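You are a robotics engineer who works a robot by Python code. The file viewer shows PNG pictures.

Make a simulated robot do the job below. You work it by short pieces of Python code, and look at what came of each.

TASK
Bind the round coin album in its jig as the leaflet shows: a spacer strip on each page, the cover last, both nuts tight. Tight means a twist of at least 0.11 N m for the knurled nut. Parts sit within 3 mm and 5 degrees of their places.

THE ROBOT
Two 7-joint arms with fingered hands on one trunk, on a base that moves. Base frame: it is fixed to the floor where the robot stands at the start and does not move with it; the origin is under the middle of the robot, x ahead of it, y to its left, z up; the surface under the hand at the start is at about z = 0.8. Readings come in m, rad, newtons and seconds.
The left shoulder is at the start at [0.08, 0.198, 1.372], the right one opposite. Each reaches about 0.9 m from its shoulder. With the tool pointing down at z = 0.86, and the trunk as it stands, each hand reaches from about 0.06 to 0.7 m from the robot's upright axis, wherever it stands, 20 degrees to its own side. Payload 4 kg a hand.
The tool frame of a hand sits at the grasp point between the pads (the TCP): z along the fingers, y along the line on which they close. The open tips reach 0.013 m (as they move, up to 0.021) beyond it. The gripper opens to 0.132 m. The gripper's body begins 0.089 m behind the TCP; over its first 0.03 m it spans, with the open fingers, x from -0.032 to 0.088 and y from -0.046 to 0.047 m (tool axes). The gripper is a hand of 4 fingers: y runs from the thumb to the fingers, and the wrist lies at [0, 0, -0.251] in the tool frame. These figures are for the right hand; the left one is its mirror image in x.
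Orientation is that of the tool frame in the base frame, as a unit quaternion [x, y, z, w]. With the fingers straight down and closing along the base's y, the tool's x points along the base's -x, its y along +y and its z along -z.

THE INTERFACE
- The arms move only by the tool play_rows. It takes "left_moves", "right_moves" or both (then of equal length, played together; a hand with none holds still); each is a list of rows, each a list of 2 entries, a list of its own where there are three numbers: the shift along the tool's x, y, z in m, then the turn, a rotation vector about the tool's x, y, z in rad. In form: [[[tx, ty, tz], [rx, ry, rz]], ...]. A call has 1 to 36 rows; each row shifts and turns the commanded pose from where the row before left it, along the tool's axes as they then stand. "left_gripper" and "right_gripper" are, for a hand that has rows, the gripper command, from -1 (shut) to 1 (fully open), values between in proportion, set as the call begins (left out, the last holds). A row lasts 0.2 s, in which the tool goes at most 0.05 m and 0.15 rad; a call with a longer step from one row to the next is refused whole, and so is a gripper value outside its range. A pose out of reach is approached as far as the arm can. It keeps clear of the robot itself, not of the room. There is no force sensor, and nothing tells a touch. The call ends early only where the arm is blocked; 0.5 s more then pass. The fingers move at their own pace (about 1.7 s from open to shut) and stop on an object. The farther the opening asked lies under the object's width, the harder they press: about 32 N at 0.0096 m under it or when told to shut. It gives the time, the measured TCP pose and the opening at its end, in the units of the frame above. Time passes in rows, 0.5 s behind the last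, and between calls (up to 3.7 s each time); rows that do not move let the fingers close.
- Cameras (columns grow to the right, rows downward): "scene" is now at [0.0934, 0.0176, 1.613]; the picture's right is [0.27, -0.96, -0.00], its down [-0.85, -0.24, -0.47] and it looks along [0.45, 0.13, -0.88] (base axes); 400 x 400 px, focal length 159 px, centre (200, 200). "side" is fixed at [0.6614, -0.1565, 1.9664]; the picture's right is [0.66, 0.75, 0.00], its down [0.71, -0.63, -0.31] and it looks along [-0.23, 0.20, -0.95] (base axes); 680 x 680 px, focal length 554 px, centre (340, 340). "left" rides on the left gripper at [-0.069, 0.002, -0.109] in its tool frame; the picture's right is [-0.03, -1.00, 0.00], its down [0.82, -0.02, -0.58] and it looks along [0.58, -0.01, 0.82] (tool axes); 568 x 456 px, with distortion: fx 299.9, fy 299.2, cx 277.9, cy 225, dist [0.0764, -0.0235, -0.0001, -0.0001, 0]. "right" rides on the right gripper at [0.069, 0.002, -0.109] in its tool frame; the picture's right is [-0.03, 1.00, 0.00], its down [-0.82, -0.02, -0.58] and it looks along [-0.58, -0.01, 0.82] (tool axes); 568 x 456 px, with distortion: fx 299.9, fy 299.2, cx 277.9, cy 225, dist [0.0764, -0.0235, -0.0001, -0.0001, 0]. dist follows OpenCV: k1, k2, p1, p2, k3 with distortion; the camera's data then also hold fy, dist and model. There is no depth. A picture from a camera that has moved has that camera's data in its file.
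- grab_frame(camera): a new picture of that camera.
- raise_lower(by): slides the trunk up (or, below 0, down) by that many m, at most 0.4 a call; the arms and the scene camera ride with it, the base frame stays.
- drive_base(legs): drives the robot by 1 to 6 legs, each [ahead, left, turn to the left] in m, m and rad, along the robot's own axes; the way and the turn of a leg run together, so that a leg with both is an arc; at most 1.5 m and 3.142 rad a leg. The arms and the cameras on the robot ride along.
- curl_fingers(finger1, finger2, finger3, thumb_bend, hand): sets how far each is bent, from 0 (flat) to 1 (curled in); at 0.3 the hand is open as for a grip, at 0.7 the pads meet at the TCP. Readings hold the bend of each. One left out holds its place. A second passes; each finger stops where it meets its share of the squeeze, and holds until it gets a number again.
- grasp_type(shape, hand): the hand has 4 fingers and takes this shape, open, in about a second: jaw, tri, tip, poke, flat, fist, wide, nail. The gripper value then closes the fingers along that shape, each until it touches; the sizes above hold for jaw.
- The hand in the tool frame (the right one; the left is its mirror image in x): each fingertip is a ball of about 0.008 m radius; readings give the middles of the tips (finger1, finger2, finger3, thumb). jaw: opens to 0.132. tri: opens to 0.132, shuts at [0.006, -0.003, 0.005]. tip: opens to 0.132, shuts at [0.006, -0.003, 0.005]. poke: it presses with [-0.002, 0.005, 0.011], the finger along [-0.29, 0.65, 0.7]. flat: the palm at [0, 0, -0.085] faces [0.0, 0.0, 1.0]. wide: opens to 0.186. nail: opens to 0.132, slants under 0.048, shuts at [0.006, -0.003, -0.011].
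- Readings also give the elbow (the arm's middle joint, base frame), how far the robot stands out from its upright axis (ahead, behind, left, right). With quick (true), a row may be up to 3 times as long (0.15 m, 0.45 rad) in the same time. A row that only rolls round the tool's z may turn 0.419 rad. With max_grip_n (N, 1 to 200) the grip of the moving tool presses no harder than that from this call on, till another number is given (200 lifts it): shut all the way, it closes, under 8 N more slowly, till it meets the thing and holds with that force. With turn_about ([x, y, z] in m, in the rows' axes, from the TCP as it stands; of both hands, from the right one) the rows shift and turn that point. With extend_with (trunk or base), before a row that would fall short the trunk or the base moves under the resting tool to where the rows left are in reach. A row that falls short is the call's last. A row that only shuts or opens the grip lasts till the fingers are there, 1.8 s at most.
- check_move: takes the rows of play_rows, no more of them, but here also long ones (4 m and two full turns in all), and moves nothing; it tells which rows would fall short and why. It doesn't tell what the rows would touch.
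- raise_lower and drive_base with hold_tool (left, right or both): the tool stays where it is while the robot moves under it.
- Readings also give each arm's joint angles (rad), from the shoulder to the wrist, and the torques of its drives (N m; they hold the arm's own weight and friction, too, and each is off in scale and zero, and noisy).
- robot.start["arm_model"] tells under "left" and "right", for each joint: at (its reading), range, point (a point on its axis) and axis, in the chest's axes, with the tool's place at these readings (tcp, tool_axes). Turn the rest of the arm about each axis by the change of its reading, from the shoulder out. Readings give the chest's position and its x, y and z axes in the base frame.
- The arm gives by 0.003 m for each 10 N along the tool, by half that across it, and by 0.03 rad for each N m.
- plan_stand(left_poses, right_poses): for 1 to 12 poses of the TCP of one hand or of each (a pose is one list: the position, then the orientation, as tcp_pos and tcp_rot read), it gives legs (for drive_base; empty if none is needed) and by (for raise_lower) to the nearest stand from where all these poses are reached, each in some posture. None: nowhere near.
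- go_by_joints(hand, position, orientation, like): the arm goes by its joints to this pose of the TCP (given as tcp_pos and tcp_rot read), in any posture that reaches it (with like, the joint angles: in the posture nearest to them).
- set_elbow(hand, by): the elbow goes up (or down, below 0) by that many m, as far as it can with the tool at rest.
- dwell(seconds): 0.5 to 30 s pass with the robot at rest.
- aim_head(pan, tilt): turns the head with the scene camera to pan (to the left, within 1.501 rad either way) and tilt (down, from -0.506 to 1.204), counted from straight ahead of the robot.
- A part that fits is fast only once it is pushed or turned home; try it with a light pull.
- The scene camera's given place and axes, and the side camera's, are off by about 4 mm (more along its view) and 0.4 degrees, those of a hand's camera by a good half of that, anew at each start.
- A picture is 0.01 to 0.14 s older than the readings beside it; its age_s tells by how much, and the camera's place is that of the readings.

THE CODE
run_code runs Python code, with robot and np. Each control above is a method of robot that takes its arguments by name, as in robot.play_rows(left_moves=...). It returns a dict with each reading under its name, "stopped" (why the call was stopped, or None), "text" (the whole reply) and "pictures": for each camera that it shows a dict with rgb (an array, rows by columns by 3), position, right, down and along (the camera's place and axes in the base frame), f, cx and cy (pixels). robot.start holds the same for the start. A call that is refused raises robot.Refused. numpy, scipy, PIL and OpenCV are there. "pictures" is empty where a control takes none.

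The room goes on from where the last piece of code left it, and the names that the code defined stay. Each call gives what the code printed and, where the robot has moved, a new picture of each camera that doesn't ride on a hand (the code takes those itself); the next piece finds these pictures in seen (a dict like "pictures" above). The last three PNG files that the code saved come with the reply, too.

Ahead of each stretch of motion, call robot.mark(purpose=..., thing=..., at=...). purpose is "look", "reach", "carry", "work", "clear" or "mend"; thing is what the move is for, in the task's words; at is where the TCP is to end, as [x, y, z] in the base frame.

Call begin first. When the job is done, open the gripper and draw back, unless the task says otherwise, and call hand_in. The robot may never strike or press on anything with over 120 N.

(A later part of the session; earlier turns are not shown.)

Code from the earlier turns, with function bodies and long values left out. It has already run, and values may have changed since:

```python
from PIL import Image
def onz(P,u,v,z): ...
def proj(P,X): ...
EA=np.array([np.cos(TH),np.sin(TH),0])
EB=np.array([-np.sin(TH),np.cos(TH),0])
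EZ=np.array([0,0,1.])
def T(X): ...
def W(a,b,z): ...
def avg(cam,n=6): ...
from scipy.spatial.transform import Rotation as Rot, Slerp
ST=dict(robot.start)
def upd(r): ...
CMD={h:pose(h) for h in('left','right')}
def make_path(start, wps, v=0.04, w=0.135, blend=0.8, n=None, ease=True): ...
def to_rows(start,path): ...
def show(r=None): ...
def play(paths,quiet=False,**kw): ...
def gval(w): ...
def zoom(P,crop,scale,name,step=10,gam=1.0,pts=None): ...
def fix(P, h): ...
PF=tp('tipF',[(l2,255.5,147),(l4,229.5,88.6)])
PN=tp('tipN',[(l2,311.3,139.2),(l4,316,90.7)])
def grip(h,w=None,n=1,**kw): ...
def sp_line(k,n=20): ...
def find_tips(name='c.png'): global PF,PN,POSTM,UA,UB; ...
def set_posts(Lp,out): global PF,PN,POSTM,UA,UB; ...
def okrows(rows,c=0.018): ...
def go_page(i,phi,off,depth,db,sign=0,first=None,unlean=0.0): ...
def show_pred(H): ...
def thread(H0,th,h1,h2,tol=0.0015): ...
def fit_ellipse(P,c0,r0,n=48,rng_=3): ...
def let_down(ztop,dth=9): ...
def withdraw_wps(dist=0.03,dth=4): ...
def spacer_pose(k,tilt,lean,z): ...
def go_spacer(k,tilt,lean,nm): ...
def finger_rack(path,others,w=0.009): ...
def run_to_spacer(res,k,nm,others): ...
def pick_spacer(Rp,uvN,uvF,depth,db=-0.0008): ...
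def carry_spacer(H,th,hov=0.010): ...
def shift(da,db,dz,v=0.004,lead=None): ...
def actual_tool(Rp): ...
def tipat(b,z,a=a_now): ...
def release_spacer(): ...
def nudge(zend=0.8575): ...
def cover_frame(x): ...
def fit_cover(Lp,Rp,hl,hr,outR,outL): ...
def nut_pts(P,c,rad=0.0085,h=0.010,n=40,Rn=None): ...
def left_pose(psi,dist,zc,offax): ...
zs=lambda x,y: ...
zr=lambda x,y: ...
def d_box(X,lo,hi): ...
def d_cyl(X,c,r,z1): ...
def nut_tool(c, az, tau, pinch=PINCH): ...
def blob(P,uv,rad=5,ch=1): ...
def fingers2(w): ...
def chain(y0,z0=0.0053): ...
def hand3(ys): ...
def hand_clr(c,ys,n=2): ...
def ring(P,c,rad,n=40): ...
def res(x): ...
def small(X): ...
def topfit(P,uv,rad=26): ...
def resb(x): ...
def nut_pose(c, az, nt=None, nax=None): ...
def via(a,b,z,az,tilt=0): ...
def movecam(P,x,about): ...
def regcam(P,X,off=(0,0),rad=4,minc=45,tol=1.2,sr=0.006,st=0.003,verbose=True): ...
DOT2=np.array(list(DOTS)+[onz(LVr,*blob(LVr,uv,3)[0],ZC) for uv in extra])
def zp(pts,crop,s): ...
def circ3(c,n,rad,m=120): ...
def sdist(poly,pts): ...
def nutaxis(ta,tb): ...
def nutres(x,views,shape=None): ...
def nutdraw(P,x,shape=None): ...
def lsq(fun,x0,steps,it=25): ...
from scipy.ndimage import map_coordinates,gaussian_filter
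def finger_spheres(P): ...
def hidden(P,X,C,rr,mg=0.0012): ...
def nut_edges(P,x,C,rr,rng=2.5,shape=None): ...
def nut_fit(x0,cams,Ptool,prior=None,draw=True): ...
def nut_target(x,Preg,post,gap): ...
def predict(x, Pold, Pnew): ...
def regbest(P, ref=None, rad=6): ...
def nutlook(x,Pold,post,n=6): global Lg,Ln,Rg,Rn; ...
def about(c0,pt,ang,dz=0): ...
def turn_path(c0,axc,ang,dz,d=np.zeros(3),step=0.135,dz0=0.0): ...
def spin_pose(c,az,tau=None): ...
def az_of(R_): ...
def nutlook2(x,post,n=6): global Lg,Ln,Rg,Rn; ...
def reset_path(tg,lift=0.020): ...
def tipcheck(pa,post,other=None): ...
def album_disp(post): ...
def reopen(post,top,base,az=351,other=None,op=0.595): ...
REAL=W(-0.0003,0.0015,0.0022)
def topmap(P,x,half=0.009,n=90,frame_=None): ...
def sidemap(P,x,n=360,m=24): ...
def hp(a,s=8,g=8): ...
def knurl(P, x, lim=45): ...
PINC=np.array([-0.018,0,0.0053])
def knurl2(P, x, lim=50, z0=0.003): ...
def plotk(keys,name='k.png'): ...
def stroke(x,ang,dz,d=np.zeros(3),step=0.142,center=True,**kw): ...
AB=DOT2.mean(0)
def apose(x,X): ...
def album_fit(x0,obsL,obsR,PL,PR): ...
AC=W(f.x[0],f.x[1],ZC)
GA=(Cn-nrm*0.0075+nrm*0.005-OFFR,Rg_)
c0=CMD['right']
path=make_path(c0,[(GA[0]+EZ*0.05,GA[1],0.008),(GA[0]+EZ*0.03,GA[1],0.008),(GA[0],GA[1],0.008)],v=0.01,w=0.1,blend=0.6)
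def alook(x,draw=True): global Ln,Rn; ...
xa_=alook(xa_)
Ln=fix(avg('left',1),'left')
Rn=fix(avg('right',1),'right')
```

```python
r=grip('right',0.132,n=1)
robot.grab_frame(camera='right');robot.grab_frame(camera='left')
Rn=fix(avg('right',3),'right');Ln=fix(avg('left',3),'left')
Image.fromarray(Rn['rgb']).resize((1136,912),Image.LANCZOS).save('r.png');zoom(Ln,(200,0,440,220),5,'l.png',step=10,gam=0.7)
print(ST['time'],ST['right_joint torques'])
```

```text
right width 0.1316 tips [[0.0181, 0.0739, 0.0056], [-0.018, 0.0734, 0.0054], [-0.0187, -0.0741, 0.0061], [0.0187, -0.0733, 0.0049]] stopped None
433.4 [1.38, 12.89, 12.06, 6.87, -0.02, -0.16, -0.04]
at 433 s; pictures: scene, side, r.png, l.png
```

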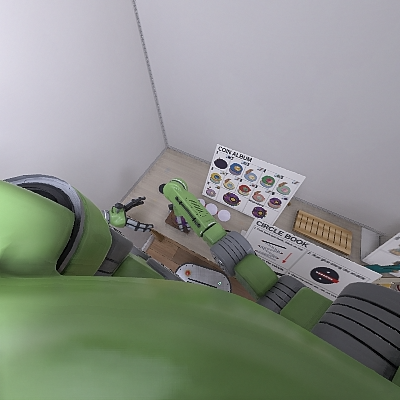

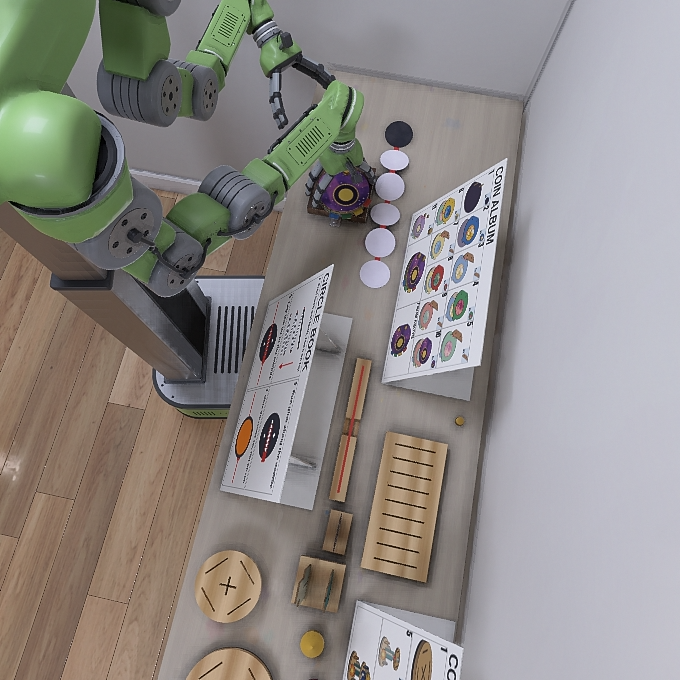

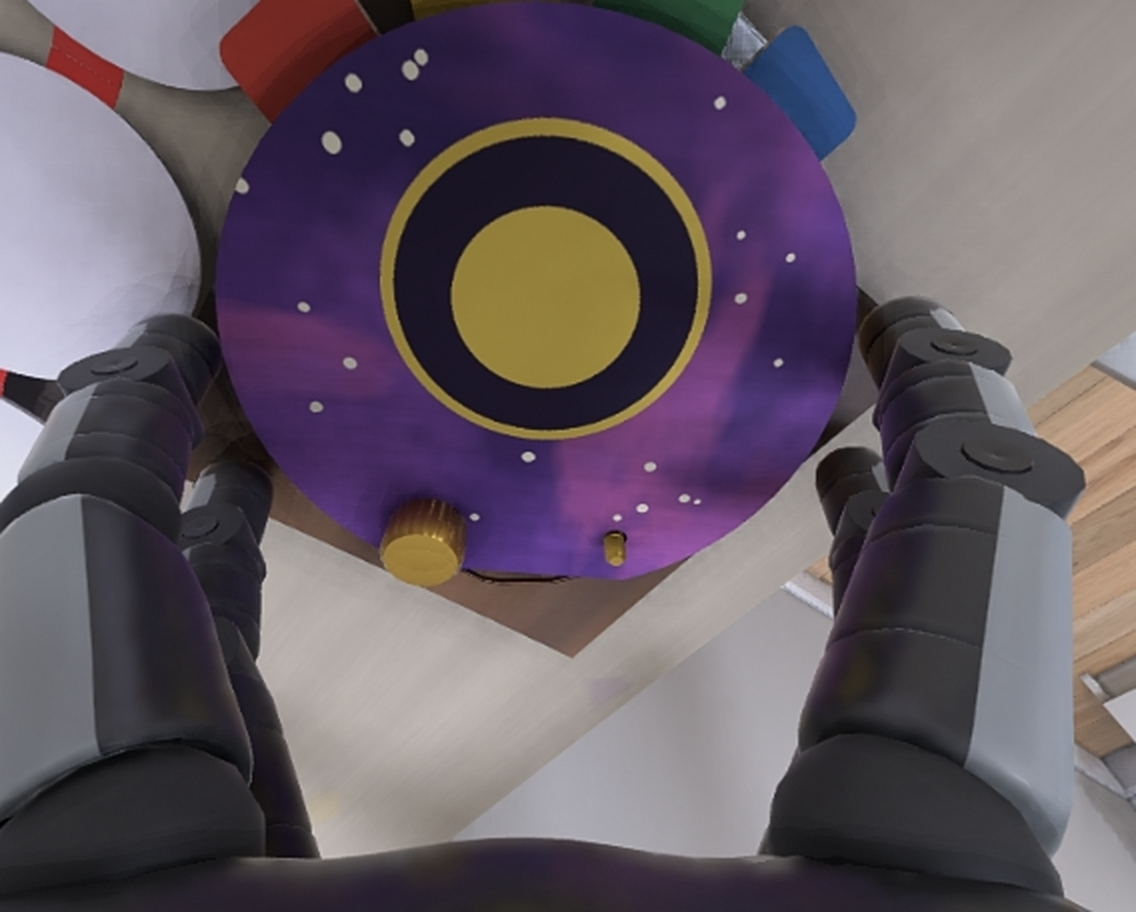

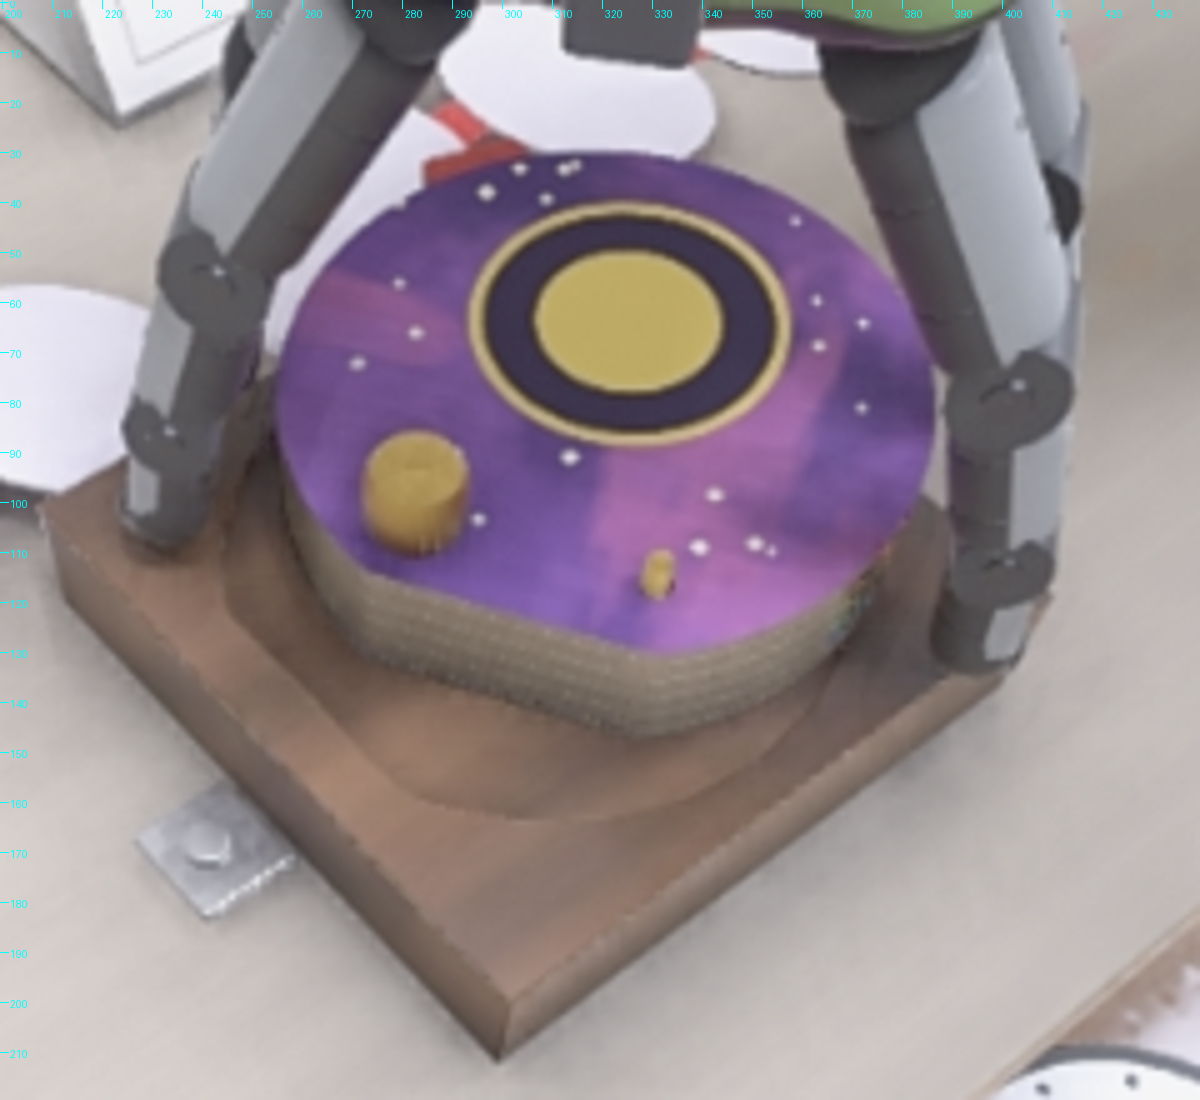

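```python
rp={0:(349,363),1:(316,407),2:(528,457),3:(650,467),4:(684,498),5:(642,508),7:(474,517),9:(303,307),10:(331,142),11:(353,83),12:(406,138),13:(719,103),14:(741,235),15:(741,298),16:(790,258),17:(778,363)}
lp={0:(416,333),1:(358,363),2:(570,457),3:(715,495),4:(755,544),5:(699,547),7:(478,519),9:(399,283),10:(487,192),13:(796,221),15:(818,346),17:(861,408)}
ro={k:blob(Rn,np.array(v)/2-0.25,5)[0] for k,v in rp.items()};lo={k:blob(Ln,zp([v],(200,0),5)[0],3)[0] for k,v in lp.items()}
xa_,e=album_fit(np.array([0,0,0.6,0.015,-0.01,0.002]),lo,ro,Ln,Rn);print(e)
xa_=alook(xa_,draw=False)
NTOP=np.r_[PF[:2],0.8601]+W(0.0002,-0.0002,0)
print('nut top now',T(apose(xa_,NTOP)))
Ra=Rot.from_rotvec(xa_[:3]).as_matrix()
an=np.linspace(0,2*np.pi,24,endpoint=False);rim=apose(xa_,AC-EZ*0.0245+0.0597*(np.outer(np.cos(an),EA)+np.outer(np.sin(an),EB)));print(np.round(T(rim)[:,2],4))
# the recess's rim in the left picture
rc=zp([(222,590),(240,620),(410,795),(470,815),(600,818),(700,795),(790,730),(835,660),(232,500)],(200,0),5)
for z in(0.826,0.8272,0.829): print(z,np.round(T(onz(Ln,rc[:,0],rc[:,1],z))[:,:2],4).tolist())
```

```text
1.7165053840603228
dots 16 16 worst 0.70 | turn 30.30 deg normal mrad [-10.2  37.2] centre - nominal mm [  6.52 -18.71   2.4 ] | centre in tool [ 0.0155  0.0006 -0.0053] tq [1.38, 12.89, 12.06, 6.87, -0.02, -0.16, -0.04] w 0.1316
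nut top now [0.2927 0.237  0.8608]
[0.8261 0.8256 0.8251 0.8247 0.8245 0.8244 0.8245 0.8247 0.8251 0.8256 0.8261 0.8267 0.8273 0.8279 0.8283 0.8287 0.8289 0.829  0.8289 0.8287 0.8283 0.8279
 0.8273 0.8267]
0.826 [[0.32, 0.2616], [0.3121, 0.2633], [0.2615, 0.2634], [0.2514, 0.2577], [0.2363, 0.24], [0.2286, 0.2226], [0.2285, 0.1999], [0.2346, 0.182], [0.3366, 0.2466]]
0.8272 [[0.319, 0.2622], [0.3112, 0.2639], [0.2608, 0.264], [0.2508, 0.2583], [0.2358, 0.2407], [0.2281, 0.2234], [0.228, 0.2008], [0.2341, 0.183], [0.3355, 0.2473]]
0.829 [[0.3176, 0.2631], [0.3098, 0.2648], [0.2599, 0.2648], [0.25, 0.2593], [0.235, 0.2417], [0.2274, 0.2246], [0.2273, 0.2021], [0.2333, 0.1845], [0.334, 0.2483]]
at 433 s; pictures: none, as the robot has not moved
```

```python
import inspect
xa_=alook(xa_)
S=robot.grab_frame(camera='side')['pictures']['side']
zoom(S,(330,10,480,160),6,'s.png',step=10) if False else None
uv=proj(S,AC);print(uv)
zoom(S,(int(uv[0])-70,int(uv[1])-70,int(uv[0])+70,int(uv[1])+70),6,'s.png',step=10)
```

```text
dots 16 16 worst 0.70 | turn 30.30 deg normal mrad [-10.2  37.2] centre - nominal mm [  6.52 -18.7    2.4 ] | centre in tool [ 0.0155  0.0006 -0.0053] tq [1.38, 12.89, 12.06, 6.87, -0.02, -0.16, -0.04] w 0.1316
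[340.517  183.3558]
at 433 s; pictures: r.png, l.png, s.png
```

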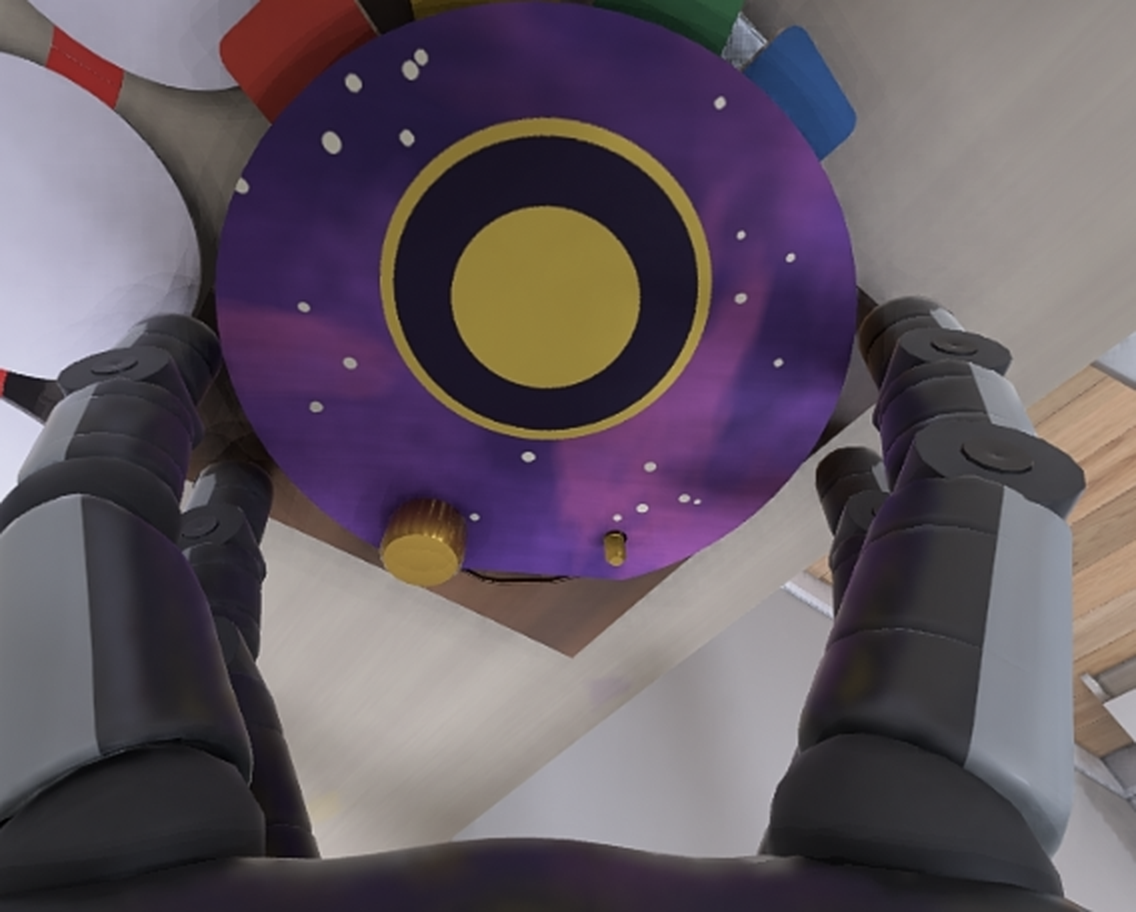

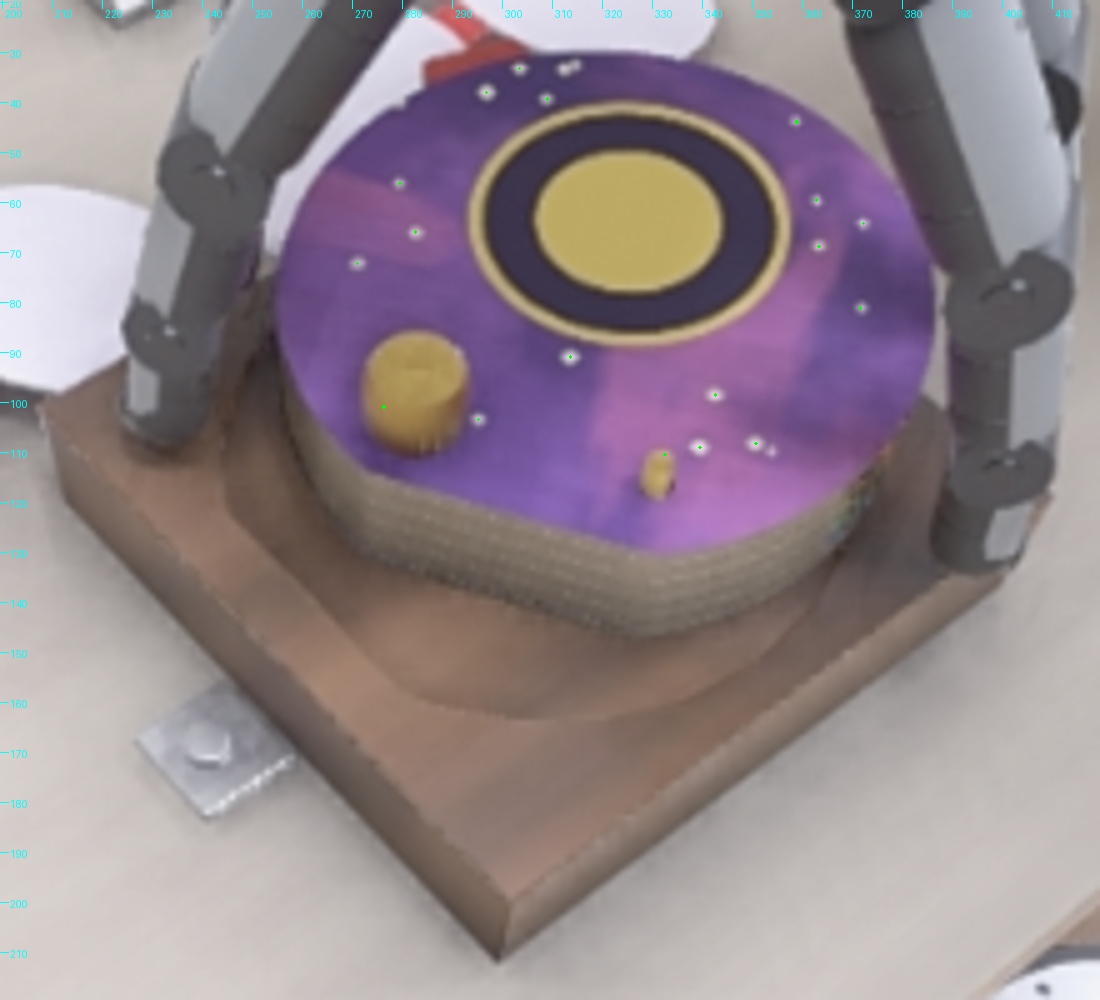

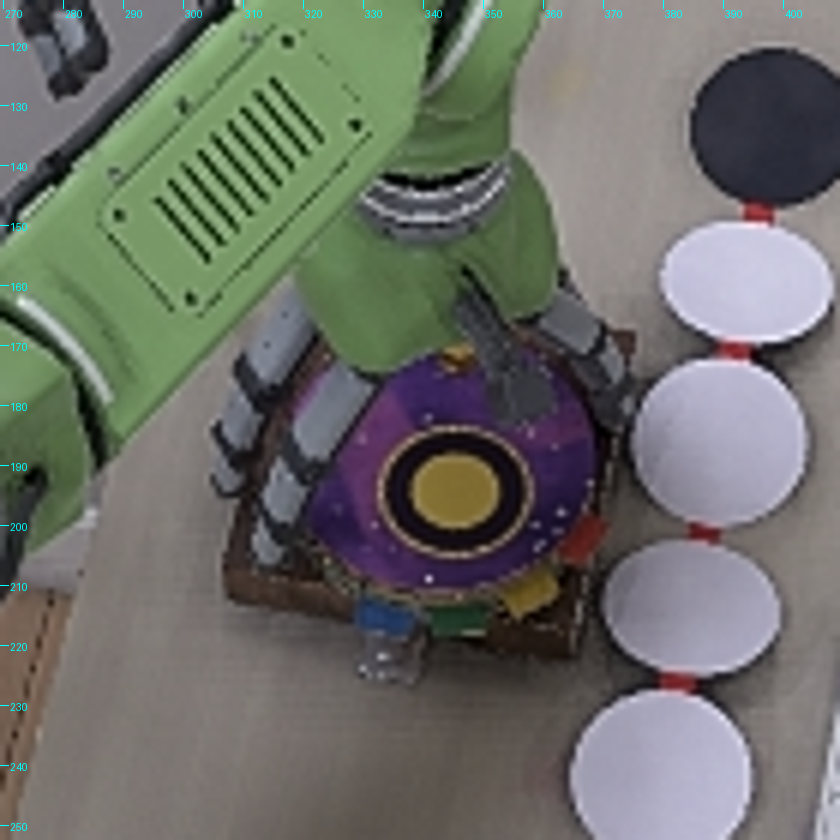

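```python
show();print(ST['right_bend'],ST['right_fingertips'])
print(T(PF),T(PN),T(AB),T(AC),T(NTOP),REAL)
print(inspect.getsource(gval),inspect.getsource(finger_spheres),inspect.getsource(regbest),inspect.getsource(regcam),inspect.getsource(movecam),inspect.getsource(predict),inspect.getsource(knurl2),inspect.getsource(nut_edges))
top=apose(xa_,NTOP);Ra=Rot.from_rotvec(xa_[:3]).as_matrix();print(T(top))
g0=spin_pose(NTOP,320.7)
tgA=(apose(xa_,g0[0])+W(-0.001,-0.001,-0.003)-W(0,0,0),Ra@g0[1]);print(T(tgA[0]),az_of(tgA[1]))
c0=CMD['right'];up=(c0[0]+EZ*0.034,c0[1])
p1=make_path(c0,[up],v=0.016,blend=0.4)
p2=make_path(up,[(tgA[0]+EZ*0.020,tgA[1],0.015),(tgA[0]+EZ*0.008,tgA[1],0.01),(tgA[0],tgA[1],0.006)],w=0.13,blend=0.5)
print(len(p1),len(p2));print(robot.check_move(right_moves=to_rows(c0,p1+p2))['text'])
```

```text
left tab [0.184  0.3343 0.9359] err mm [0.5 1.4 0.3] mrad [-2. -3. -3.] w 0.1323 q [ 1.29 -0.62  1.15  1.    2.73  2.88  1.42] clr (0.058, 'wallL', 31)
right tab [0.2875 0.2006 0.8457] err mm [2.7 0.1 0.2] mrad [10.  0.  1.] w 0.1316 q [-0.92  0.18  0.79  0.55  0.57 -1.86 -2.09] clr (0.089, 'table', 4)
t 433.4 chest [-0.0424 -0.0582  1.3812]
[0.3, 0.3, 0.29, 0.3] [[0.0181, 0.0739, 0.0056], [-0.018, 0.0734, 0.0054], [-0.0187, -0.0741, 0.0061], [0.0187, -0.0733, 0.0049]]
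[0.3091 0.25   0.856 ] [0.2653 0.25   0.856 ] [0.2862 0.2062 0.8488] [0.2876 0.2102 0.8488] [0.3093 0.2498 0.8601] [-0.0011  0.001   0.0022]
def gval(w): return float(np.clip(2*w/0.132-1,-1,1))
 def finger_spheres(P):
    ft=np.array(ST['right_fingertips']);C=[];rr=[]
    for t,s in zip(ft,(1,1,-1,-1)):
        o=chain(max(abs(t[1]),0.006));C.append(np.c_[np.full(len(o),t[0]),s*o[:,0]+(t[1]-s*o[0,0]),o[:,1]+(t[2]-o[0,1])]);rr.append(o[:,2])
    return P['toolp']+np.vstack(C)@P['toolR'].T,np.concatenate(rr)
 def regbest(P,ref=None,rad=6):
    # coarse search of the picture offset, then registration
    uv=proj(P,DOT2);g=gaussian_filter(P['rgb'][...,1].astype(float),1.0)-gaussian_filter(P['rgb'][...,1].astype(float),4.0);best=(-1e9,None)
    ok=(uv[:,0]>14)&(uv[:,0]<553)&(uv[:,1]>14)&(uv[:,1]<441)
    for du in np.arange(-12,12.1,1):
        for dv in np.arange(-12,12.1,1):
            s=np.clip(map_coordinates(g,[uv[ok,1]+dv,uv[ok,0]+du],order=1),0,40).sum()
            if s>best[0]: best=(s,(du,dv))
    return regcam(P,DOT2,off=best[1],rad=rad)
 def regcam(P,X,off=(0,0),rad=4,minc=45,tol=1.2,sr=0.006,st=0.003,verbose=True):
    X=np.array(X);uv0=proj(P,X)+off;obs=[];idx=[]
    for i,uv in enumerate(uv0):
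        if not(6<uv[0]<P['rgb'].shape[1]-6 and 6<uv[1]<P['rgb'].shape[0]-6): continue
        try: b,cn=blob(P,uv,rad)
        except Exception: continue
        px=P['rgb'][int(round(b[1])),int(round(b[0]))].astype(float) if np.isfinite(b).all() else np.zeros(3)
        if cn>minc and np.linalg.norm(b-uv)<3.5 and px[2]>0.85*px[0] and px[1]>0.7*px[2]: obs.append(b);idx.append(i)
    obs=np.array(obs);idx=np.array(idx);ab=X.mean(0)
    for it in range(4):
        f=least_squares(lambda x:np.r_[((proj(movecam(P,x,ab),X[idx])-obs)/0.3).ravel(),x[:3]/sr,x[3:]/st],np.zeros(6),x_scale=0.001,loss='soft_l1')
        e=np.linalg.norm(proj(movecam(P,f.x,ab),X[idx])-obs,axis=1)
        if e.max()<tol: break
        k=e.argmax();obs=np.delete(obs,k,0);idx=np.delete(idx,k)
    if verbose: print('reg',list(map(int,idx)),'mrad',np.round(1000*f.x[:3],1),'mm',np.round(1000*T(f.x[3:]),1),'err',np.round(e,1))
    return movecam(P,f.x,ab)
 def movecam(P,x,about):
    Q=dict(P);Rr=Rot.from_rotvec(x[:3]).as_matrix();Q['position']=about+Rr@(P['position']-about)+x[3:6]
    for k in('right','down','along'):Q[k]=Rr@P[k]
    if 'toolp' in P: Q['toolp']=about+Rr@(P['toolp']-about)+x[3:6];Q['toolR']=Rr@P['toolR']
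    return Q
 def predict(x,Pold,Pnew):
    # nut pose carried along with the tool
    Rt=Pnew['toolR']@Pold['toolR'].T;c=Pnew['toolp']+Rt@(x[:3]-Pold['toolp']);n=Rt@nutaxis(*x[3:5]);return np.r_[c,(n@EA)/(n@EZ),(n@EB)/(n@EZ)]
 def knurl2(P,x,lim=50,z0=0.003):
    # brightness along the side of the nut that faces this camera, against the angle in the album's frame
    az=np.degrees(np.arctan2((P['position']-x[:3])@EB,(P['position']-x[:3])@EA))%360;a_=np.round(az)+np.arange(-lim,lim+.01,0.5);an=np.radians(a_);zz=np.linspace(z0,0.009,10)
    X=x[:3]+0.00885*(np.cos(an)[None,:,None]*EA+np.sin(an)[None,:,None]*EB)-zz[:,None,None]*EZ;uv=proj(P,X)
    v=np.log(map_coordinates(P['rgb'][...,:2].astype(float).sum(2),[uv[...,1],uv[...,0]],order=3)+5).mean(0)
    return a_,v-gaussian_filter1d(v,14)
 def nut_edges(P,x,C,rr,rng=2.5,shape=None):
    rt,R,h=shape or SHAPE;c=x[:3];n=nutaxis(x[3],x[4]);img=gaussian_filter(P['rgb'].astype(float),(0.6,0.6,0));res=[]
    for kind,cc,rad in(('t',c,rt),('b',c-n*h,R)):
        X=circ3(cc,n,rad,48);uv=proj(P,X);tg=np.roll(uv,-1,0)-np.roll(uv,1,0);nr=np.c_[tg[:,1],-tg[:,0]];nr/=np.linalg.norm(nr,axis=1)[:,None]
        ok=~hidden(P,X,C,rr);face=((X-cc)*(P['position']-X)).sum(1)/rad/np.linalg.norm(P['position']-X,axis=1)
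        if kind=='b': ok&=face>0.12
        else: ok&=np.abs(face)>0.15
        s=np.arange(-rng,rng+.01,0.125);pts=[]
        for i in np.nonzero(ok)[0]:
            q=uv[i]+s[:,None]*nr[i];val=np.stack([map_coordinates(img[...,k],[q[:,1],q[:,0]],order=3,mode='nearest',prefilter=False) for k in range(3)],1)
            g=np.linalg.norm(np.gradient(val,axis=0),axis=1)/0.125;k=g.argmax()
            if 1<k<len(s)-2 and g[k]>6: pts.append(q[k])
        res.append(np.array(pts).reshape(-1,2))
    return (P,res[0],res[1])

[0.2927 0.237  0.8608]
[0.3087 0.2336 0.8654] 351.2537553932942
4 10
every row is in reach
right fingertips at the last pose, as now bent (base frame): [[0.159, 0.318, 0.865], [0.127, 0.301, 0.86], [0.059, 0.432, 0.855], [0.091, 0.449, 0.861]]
at 433 s; pictures: scene, side
```

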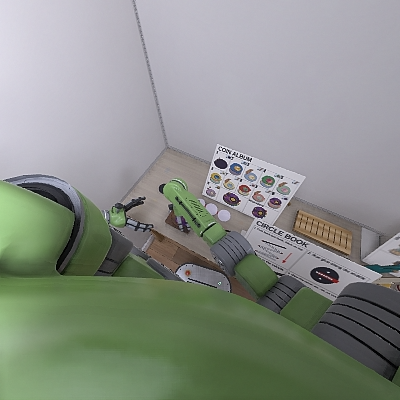

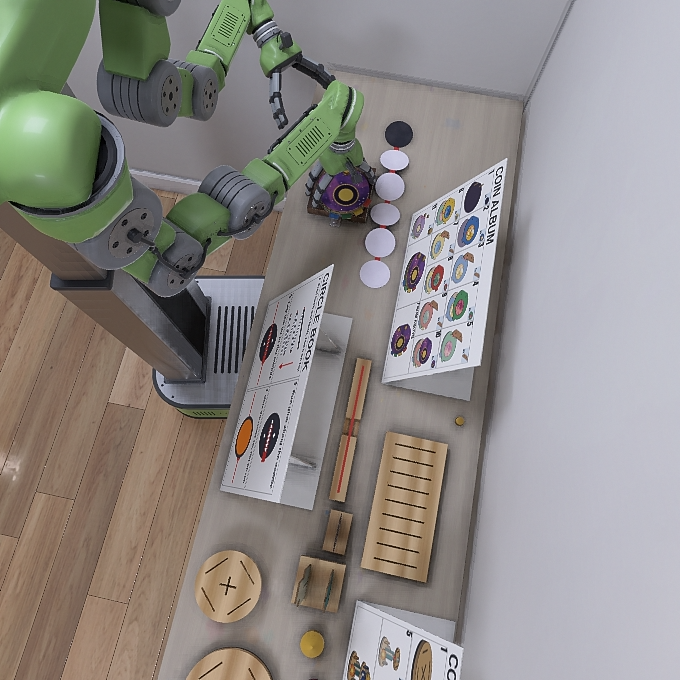

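```python
robot.mark(purpose='mend',thing='coin album (out of its jig), by the knurled nut',at=[float(v) for v in tgA[0]])
r=play({'right':p1},quiet=True)
assert not r['stopped']
r=play({'right':p2},right_gripper=gval(0.034))
print(ST['right_bend'],ST['right_fingertips'])
xa_=alook(xa_)
Rc=movecam(Rn,xa_[6:],AB);top=apose(xa_,NTOP)
print('nut top in tool',np.round((top-Rc['toolp'])@Rc['toolR'],4),'nut top - pinch',np.round(1000*T(top-Rc['toolp']-Rc['toolR']@PINC),2))
```

```text
left tab [0.184  0.3343 0.9359] err mm [0.5 1.4 0.3] mrad [-4. -4. -2.] w 0.1323 q [ 1.29 -0.62  1.15  1.    2.73  2.88  1.42] clr (0.058, 'wallL', 31)
right tab [0.3109 0.2369 0.8667] err mm [2.3 3.3 1.3] mrad [12.  5.  1.] w 0.0338 q [-0.97  0.36  0.63  0.55  0.45 -1.85 -2.79] clr (0.11, 'table', 4)
t 437.1 chest [-0.0423 -0.0579  1.3812]
[0.61, 0.61, 0.61, 0.59] [[0.0183, 0.0228, 0.0055], [-0.018, 0.0226, 0.0048], [-0.0185, -0.023, 0.0051], [0.0189, -0.0271, 0.0056]]
dots 12 7 worst 0.53 | turn 30.28 deg normal mrad [-9.9 37.8] centre - nominal mm [  6.58 -18.84   2.28] | centre in tool [-0.0099  0.047   0.0148] tq [1.25, 14.1, 12.47, 7.14, -0.09, -0.2, -0.01] w 0.0338
nut top in tool [-0.0169  0.0025  0.0028] nut top - pinch [ 0.37 -2.51  2.74]
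at 437 s; pictures: scene, side, r.png, l.png
```

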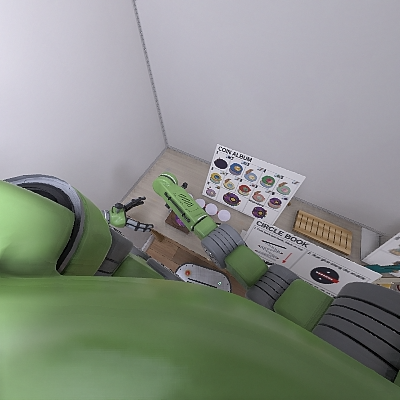

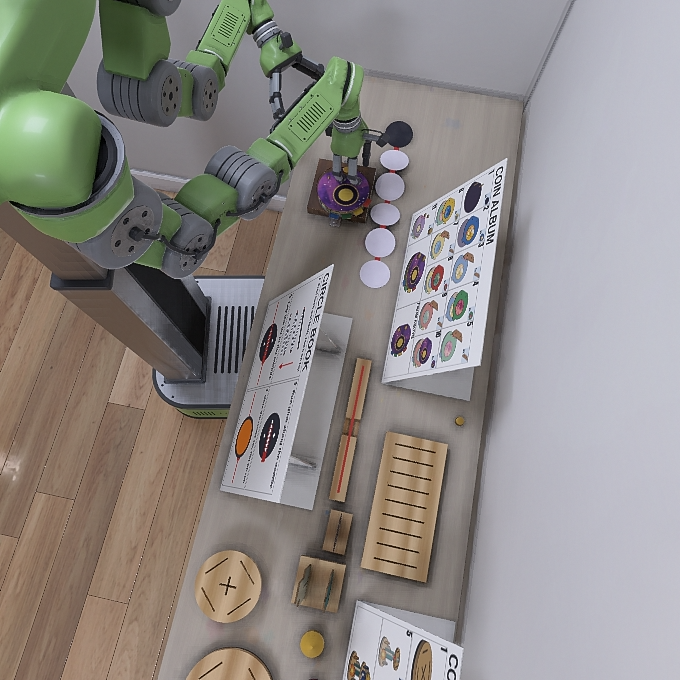

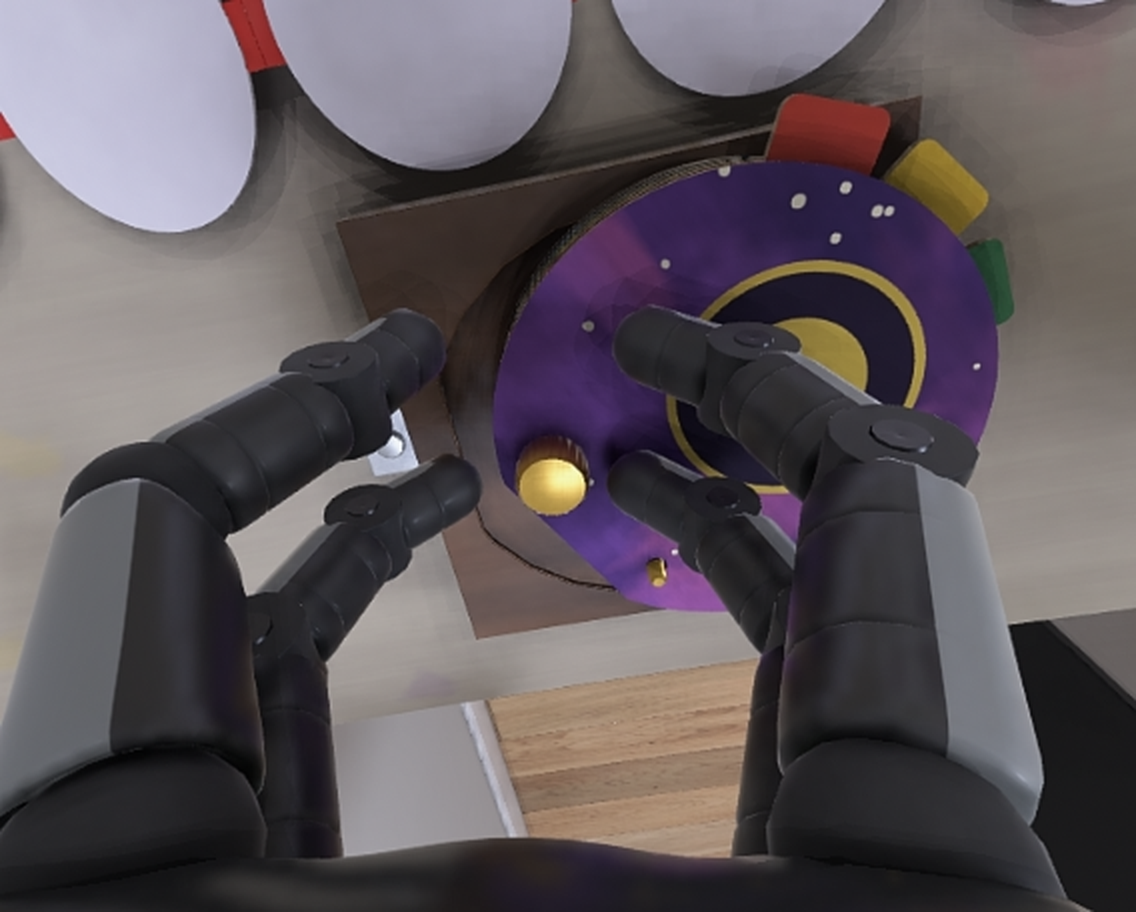

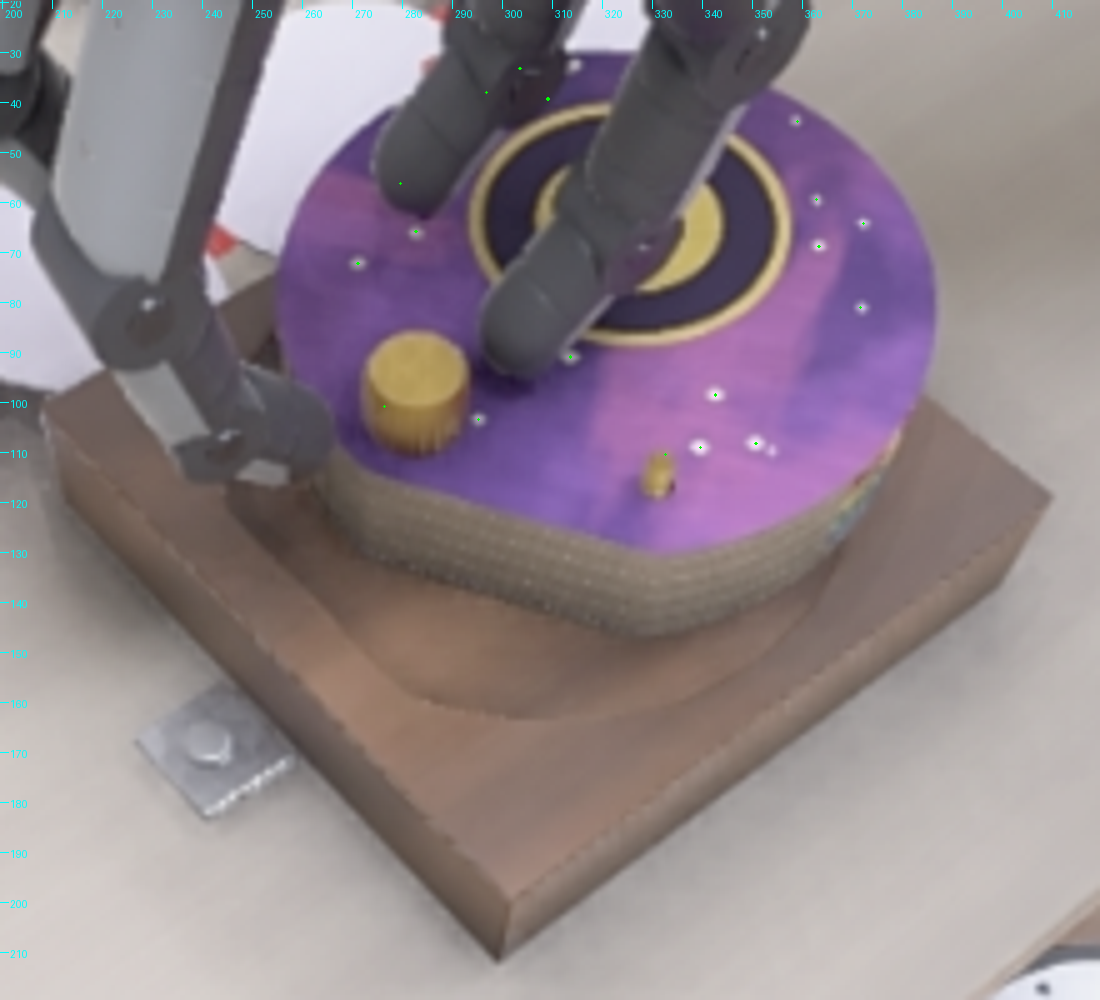

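```python
c0=CMD['right'];d=c0[1]@np.array([0.001,0.002,0])
robot.mark(purpose='mend',thing='coin album (out of its jig), by the knurled nut',at=[float(v) for v in c0[0]+d])
r=play({'right':[(c0[0]+d*0.6,c0[1]),(c0[0]+d,c0[1])]},quiet=True,max_grip_n=13)
r=upd(robot.curl_fingers(finger2=0.70,finger3=0.70,hand='right'));print(ST['right_bend'],ST['right_fingertips'],ST['right_joint torques']);show()
xa_=alook(xa_)
def ninfo():
    Rc=movecam(Rn,xa_[6:],AB);top=apose(xa_,NTOP);ft=np.array(ST['right_fingertips'])
    print('nut top',np.round(T(top),4),'in tool',np.round((top-Rc['toolp'])@Rc['toolR'],4),'az',round(az_of(Rc['toolR']),1),'tips23',ft[1],ft[2]);return Rc,top
ninfo();
```

```text
[0.6, 0.67, 0.67, 0.6] [[0.0173, 0.0247, 0.0061], [-0.017, 0.0116, 0.0063], [-0.017, -0.012, 0.0076], [0.0181, -0.0247, 0.0047]] [1.38, 13.82, 11.88, 6.72, -0.22, -0.18, -0.08]
left tab [0.1839 0.3343 0.9358] err mm [0.4 1.4 0.2] mrad [-4. -4. -2.] w 0.1323 q [ 1.29 -0.62  1.15  1.    2.73  2.88  1.42] clr (0.058, 'wallL', 31)
right tab [0.3105 0.2325 0.8665] err mm [1.1 1.  0.9] mrad [12.  3.  1.] w 0.0352 q [-0.96  0.35  0.64  0.56  0.45 -1.86 -2.79] clr (0.111, 'table', 4)
t 439.1 chest [-0.0425 -0.058   1.3812]
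dots 11 8 worst 0.95 | turn 31.20 deg normal mrad [-16.1  37.4] centre - nominal mm [  7.59 -19.2    2.67] | centre in tool [-0.0088  0.0457  0.016 ] tq [1.38, 13.82, 11.88, 6.72, -0.22, -0.18, -0.08] w 0.0352
nut top [0.293  0.2365 0.861 ] in tool [-0.0167  0.0014  0.0039] az 351.0 tips23 [-0.017   0.0116  0.0063] [-0.017  -0.012   0.0076]
at 441 s; pictures: scene, side, r.png, l.png
```

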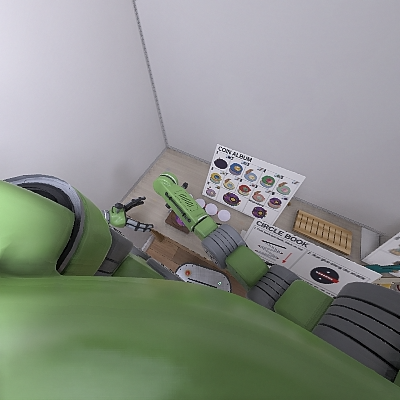

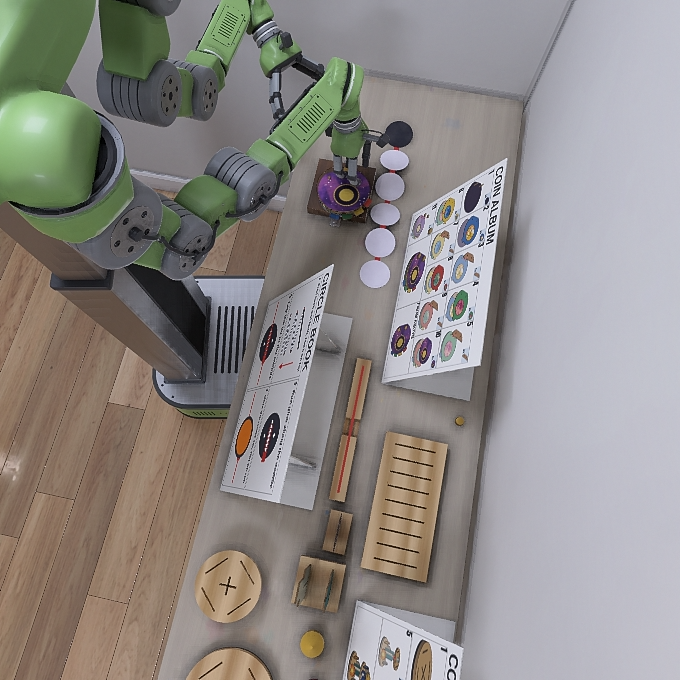

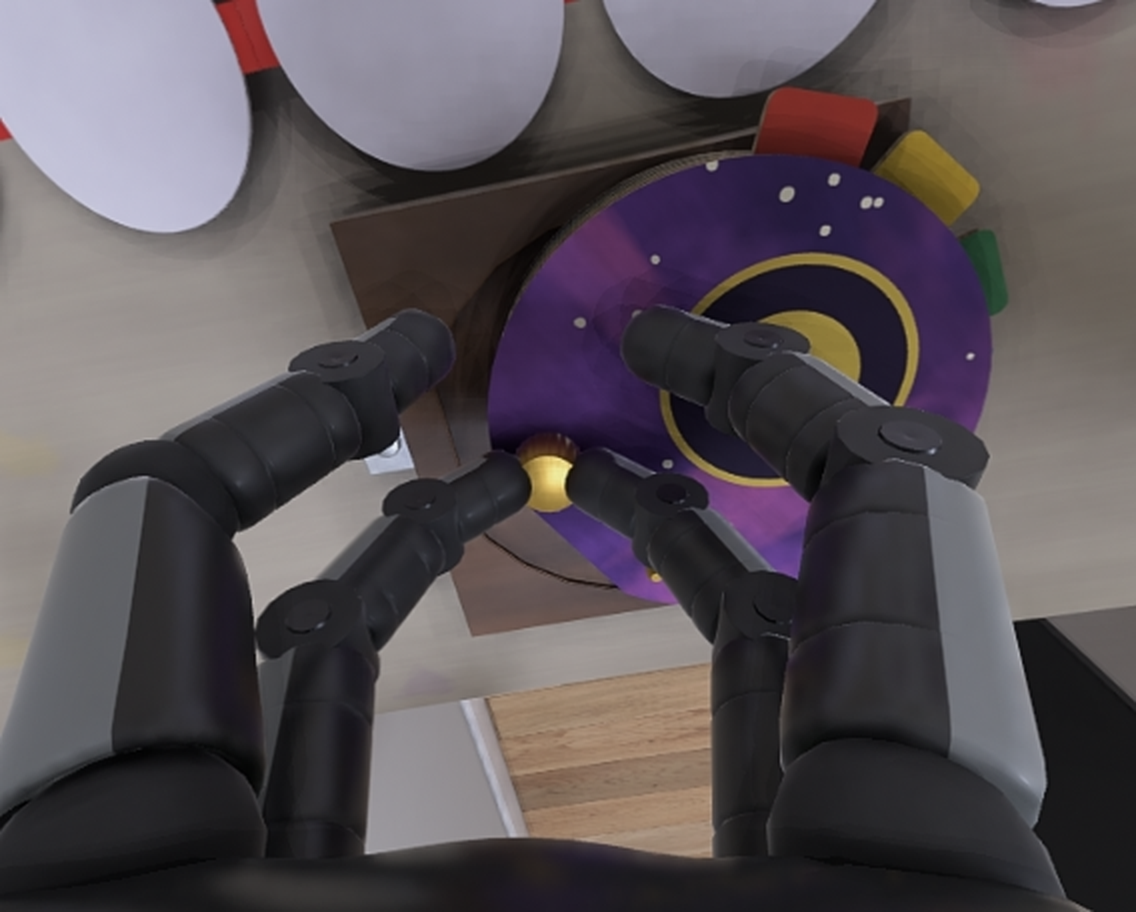

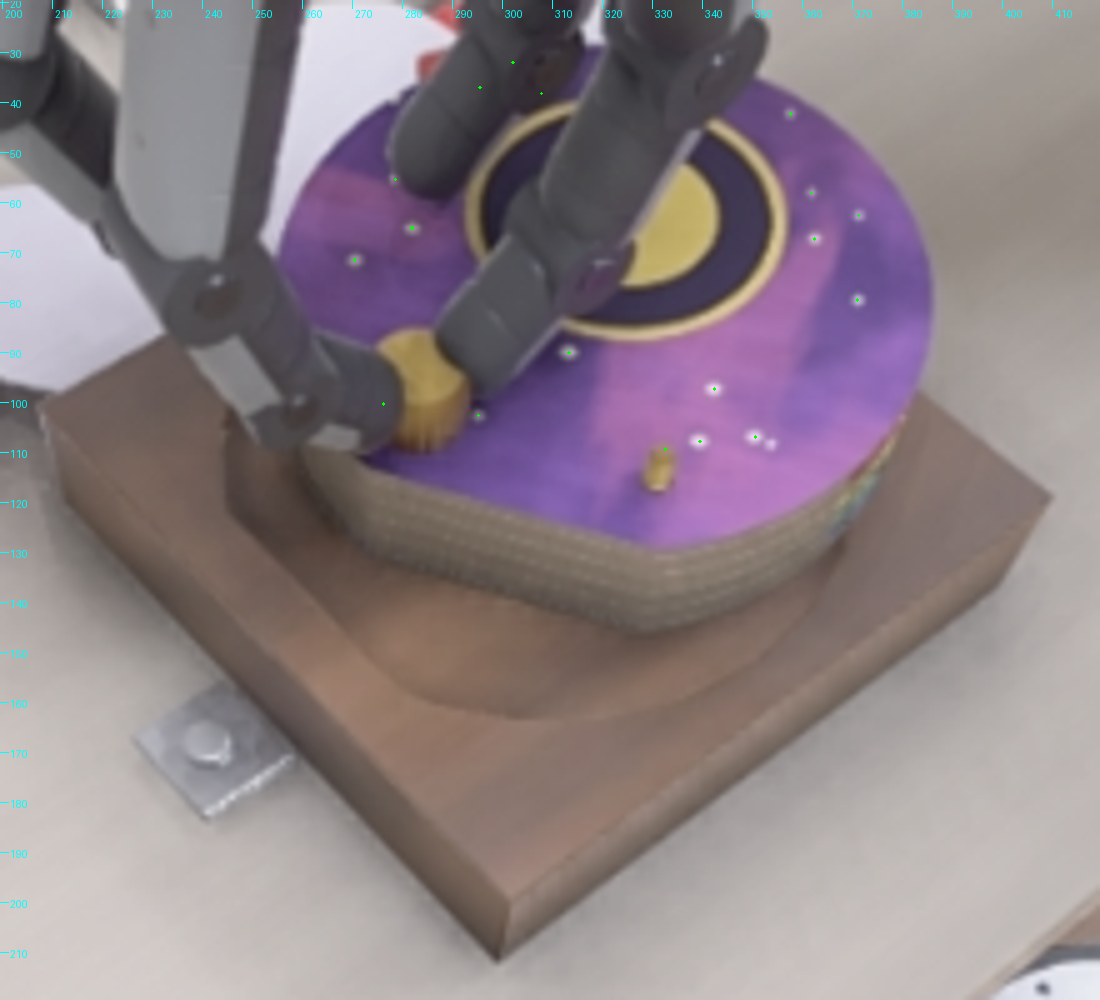

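```python
def alb_pose(turn,off,nrm,ztop):
    # album pose from turn (deg), centre offset (mm), tilt of its normal (mrad), height of the far nut's top
    n=nrm[0]*1e-3*EA+nrm[1]*1e-3*EB+EZ;n/=np.linalg.norm(n);ax=np.cross(EZ,n);Rt=Rot.from_rotvec(ax) if np.linalg.norm(ax)>0 else Rot.identity()
    Rr=Rt*Rot.from_rotvec(EZ*np.radians(turn));x=np.r_[Rr.as_rotvec(),np.zeros(9)]
    d=AC+off[0]*1e-3*EA+off[1]*1e-3*EB-apose(x,AC);d[2]=ztop-apose(x,NTOP)[2];x[3:6]=d;return x
def steer(x0,x1,v=0.004,w=0.07):
    c0=CMD['right'];n0=apose(x0,NTOP);n1=apose(x1,NTOP);Rt=Rot.from_rotvec(x1[:3])*Rot.from_rotvec(x0[:3]).inv();rvec=Rt.as_rotvec()
    Rc=movecam(Rn,x0[6:],AB);piv=c0[0]+c0[1]@((n0-Rc['toolp'])@Rc['toolR'])
    n=int(np.ceil(max(np.linalg.norm(n1-n0)/v,np.linalg.norm(rvec)/w)))+1;ww=np.ones(n);ww[0]=ww[-1]=0.5;s=np.cumsum(ww)/ww.sum()
    return [(piv+(n1-n0)*t+Rot.from_rotvec(rvec*t).as_matrix()@(c0[0]-piv),Rot.from_rotvec(rvec*t).as_matrix()@c0[1]) for t in s]
x1=alb_pose(4,(0.3,-7),(-6,38),0.8612);print(T(apose(x1,NTOP)))
pa=steer(xa_,x1);print(len(pa),robot.check_move(right_moves=to_rows(CMD['right'],pa))['text'][:60])
robot.mark(purpose='mend',thing='coin album back into its jig',at=[float(v) for v in pa[-1][0]])
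r=play({'right':pa})
robot.grab_frame(camera='left');L_=fix(avg('left',3),'left');zoom(L_,(200,20,420,220),5,'l.png',step=10,gam=0.7,pts=proj(L_,apose(x1,DOT2)))
R_=fix(avg('right',3),'right');Image.fromarray(R_['rgb']).resize((1136,912),Image.LANCZOS).save('r.png');print(ST['right_fingertips'],ST['right_joint torques'])
```

```text
[0.3067 0.2446 0.8612]
8 every row is in reach
right fingertips at the last pose, as 
left tab [0.1839 0.3342 0.9359] err mm [0.5 1.3 0.3] mrad [-4. -4. -2.] w 0.1323 q [ 1.29 -0.62  1.15  1.    2.73  2.88  1.42] clr (0.058, 'wallL', 31)
right tab [0.3236 0.2345 0.8664] err mm [2.9 2.2 0.6] mrad [7. 5. 4.] w 0.0352 q [-0.94  0.47  0.58  0.42  0.45 -1.84 -2.34] clr (0.11, 'table', 4)
t 443.1 chest [-0.0423 -0.0579  1.3812]
[[0.0173, 0.0247, 0.0061], [-0.0173, 0.0077, 0.0052], [-0.0184, -0.0082, 0.0066], [0.0181, -0.0247, 0.0047]] [1.23, 15.08, 12.55, 6.86, -0.03, -0.31, 0.01]
at 443 s; pictures: scene, side, l.png, r.png
```

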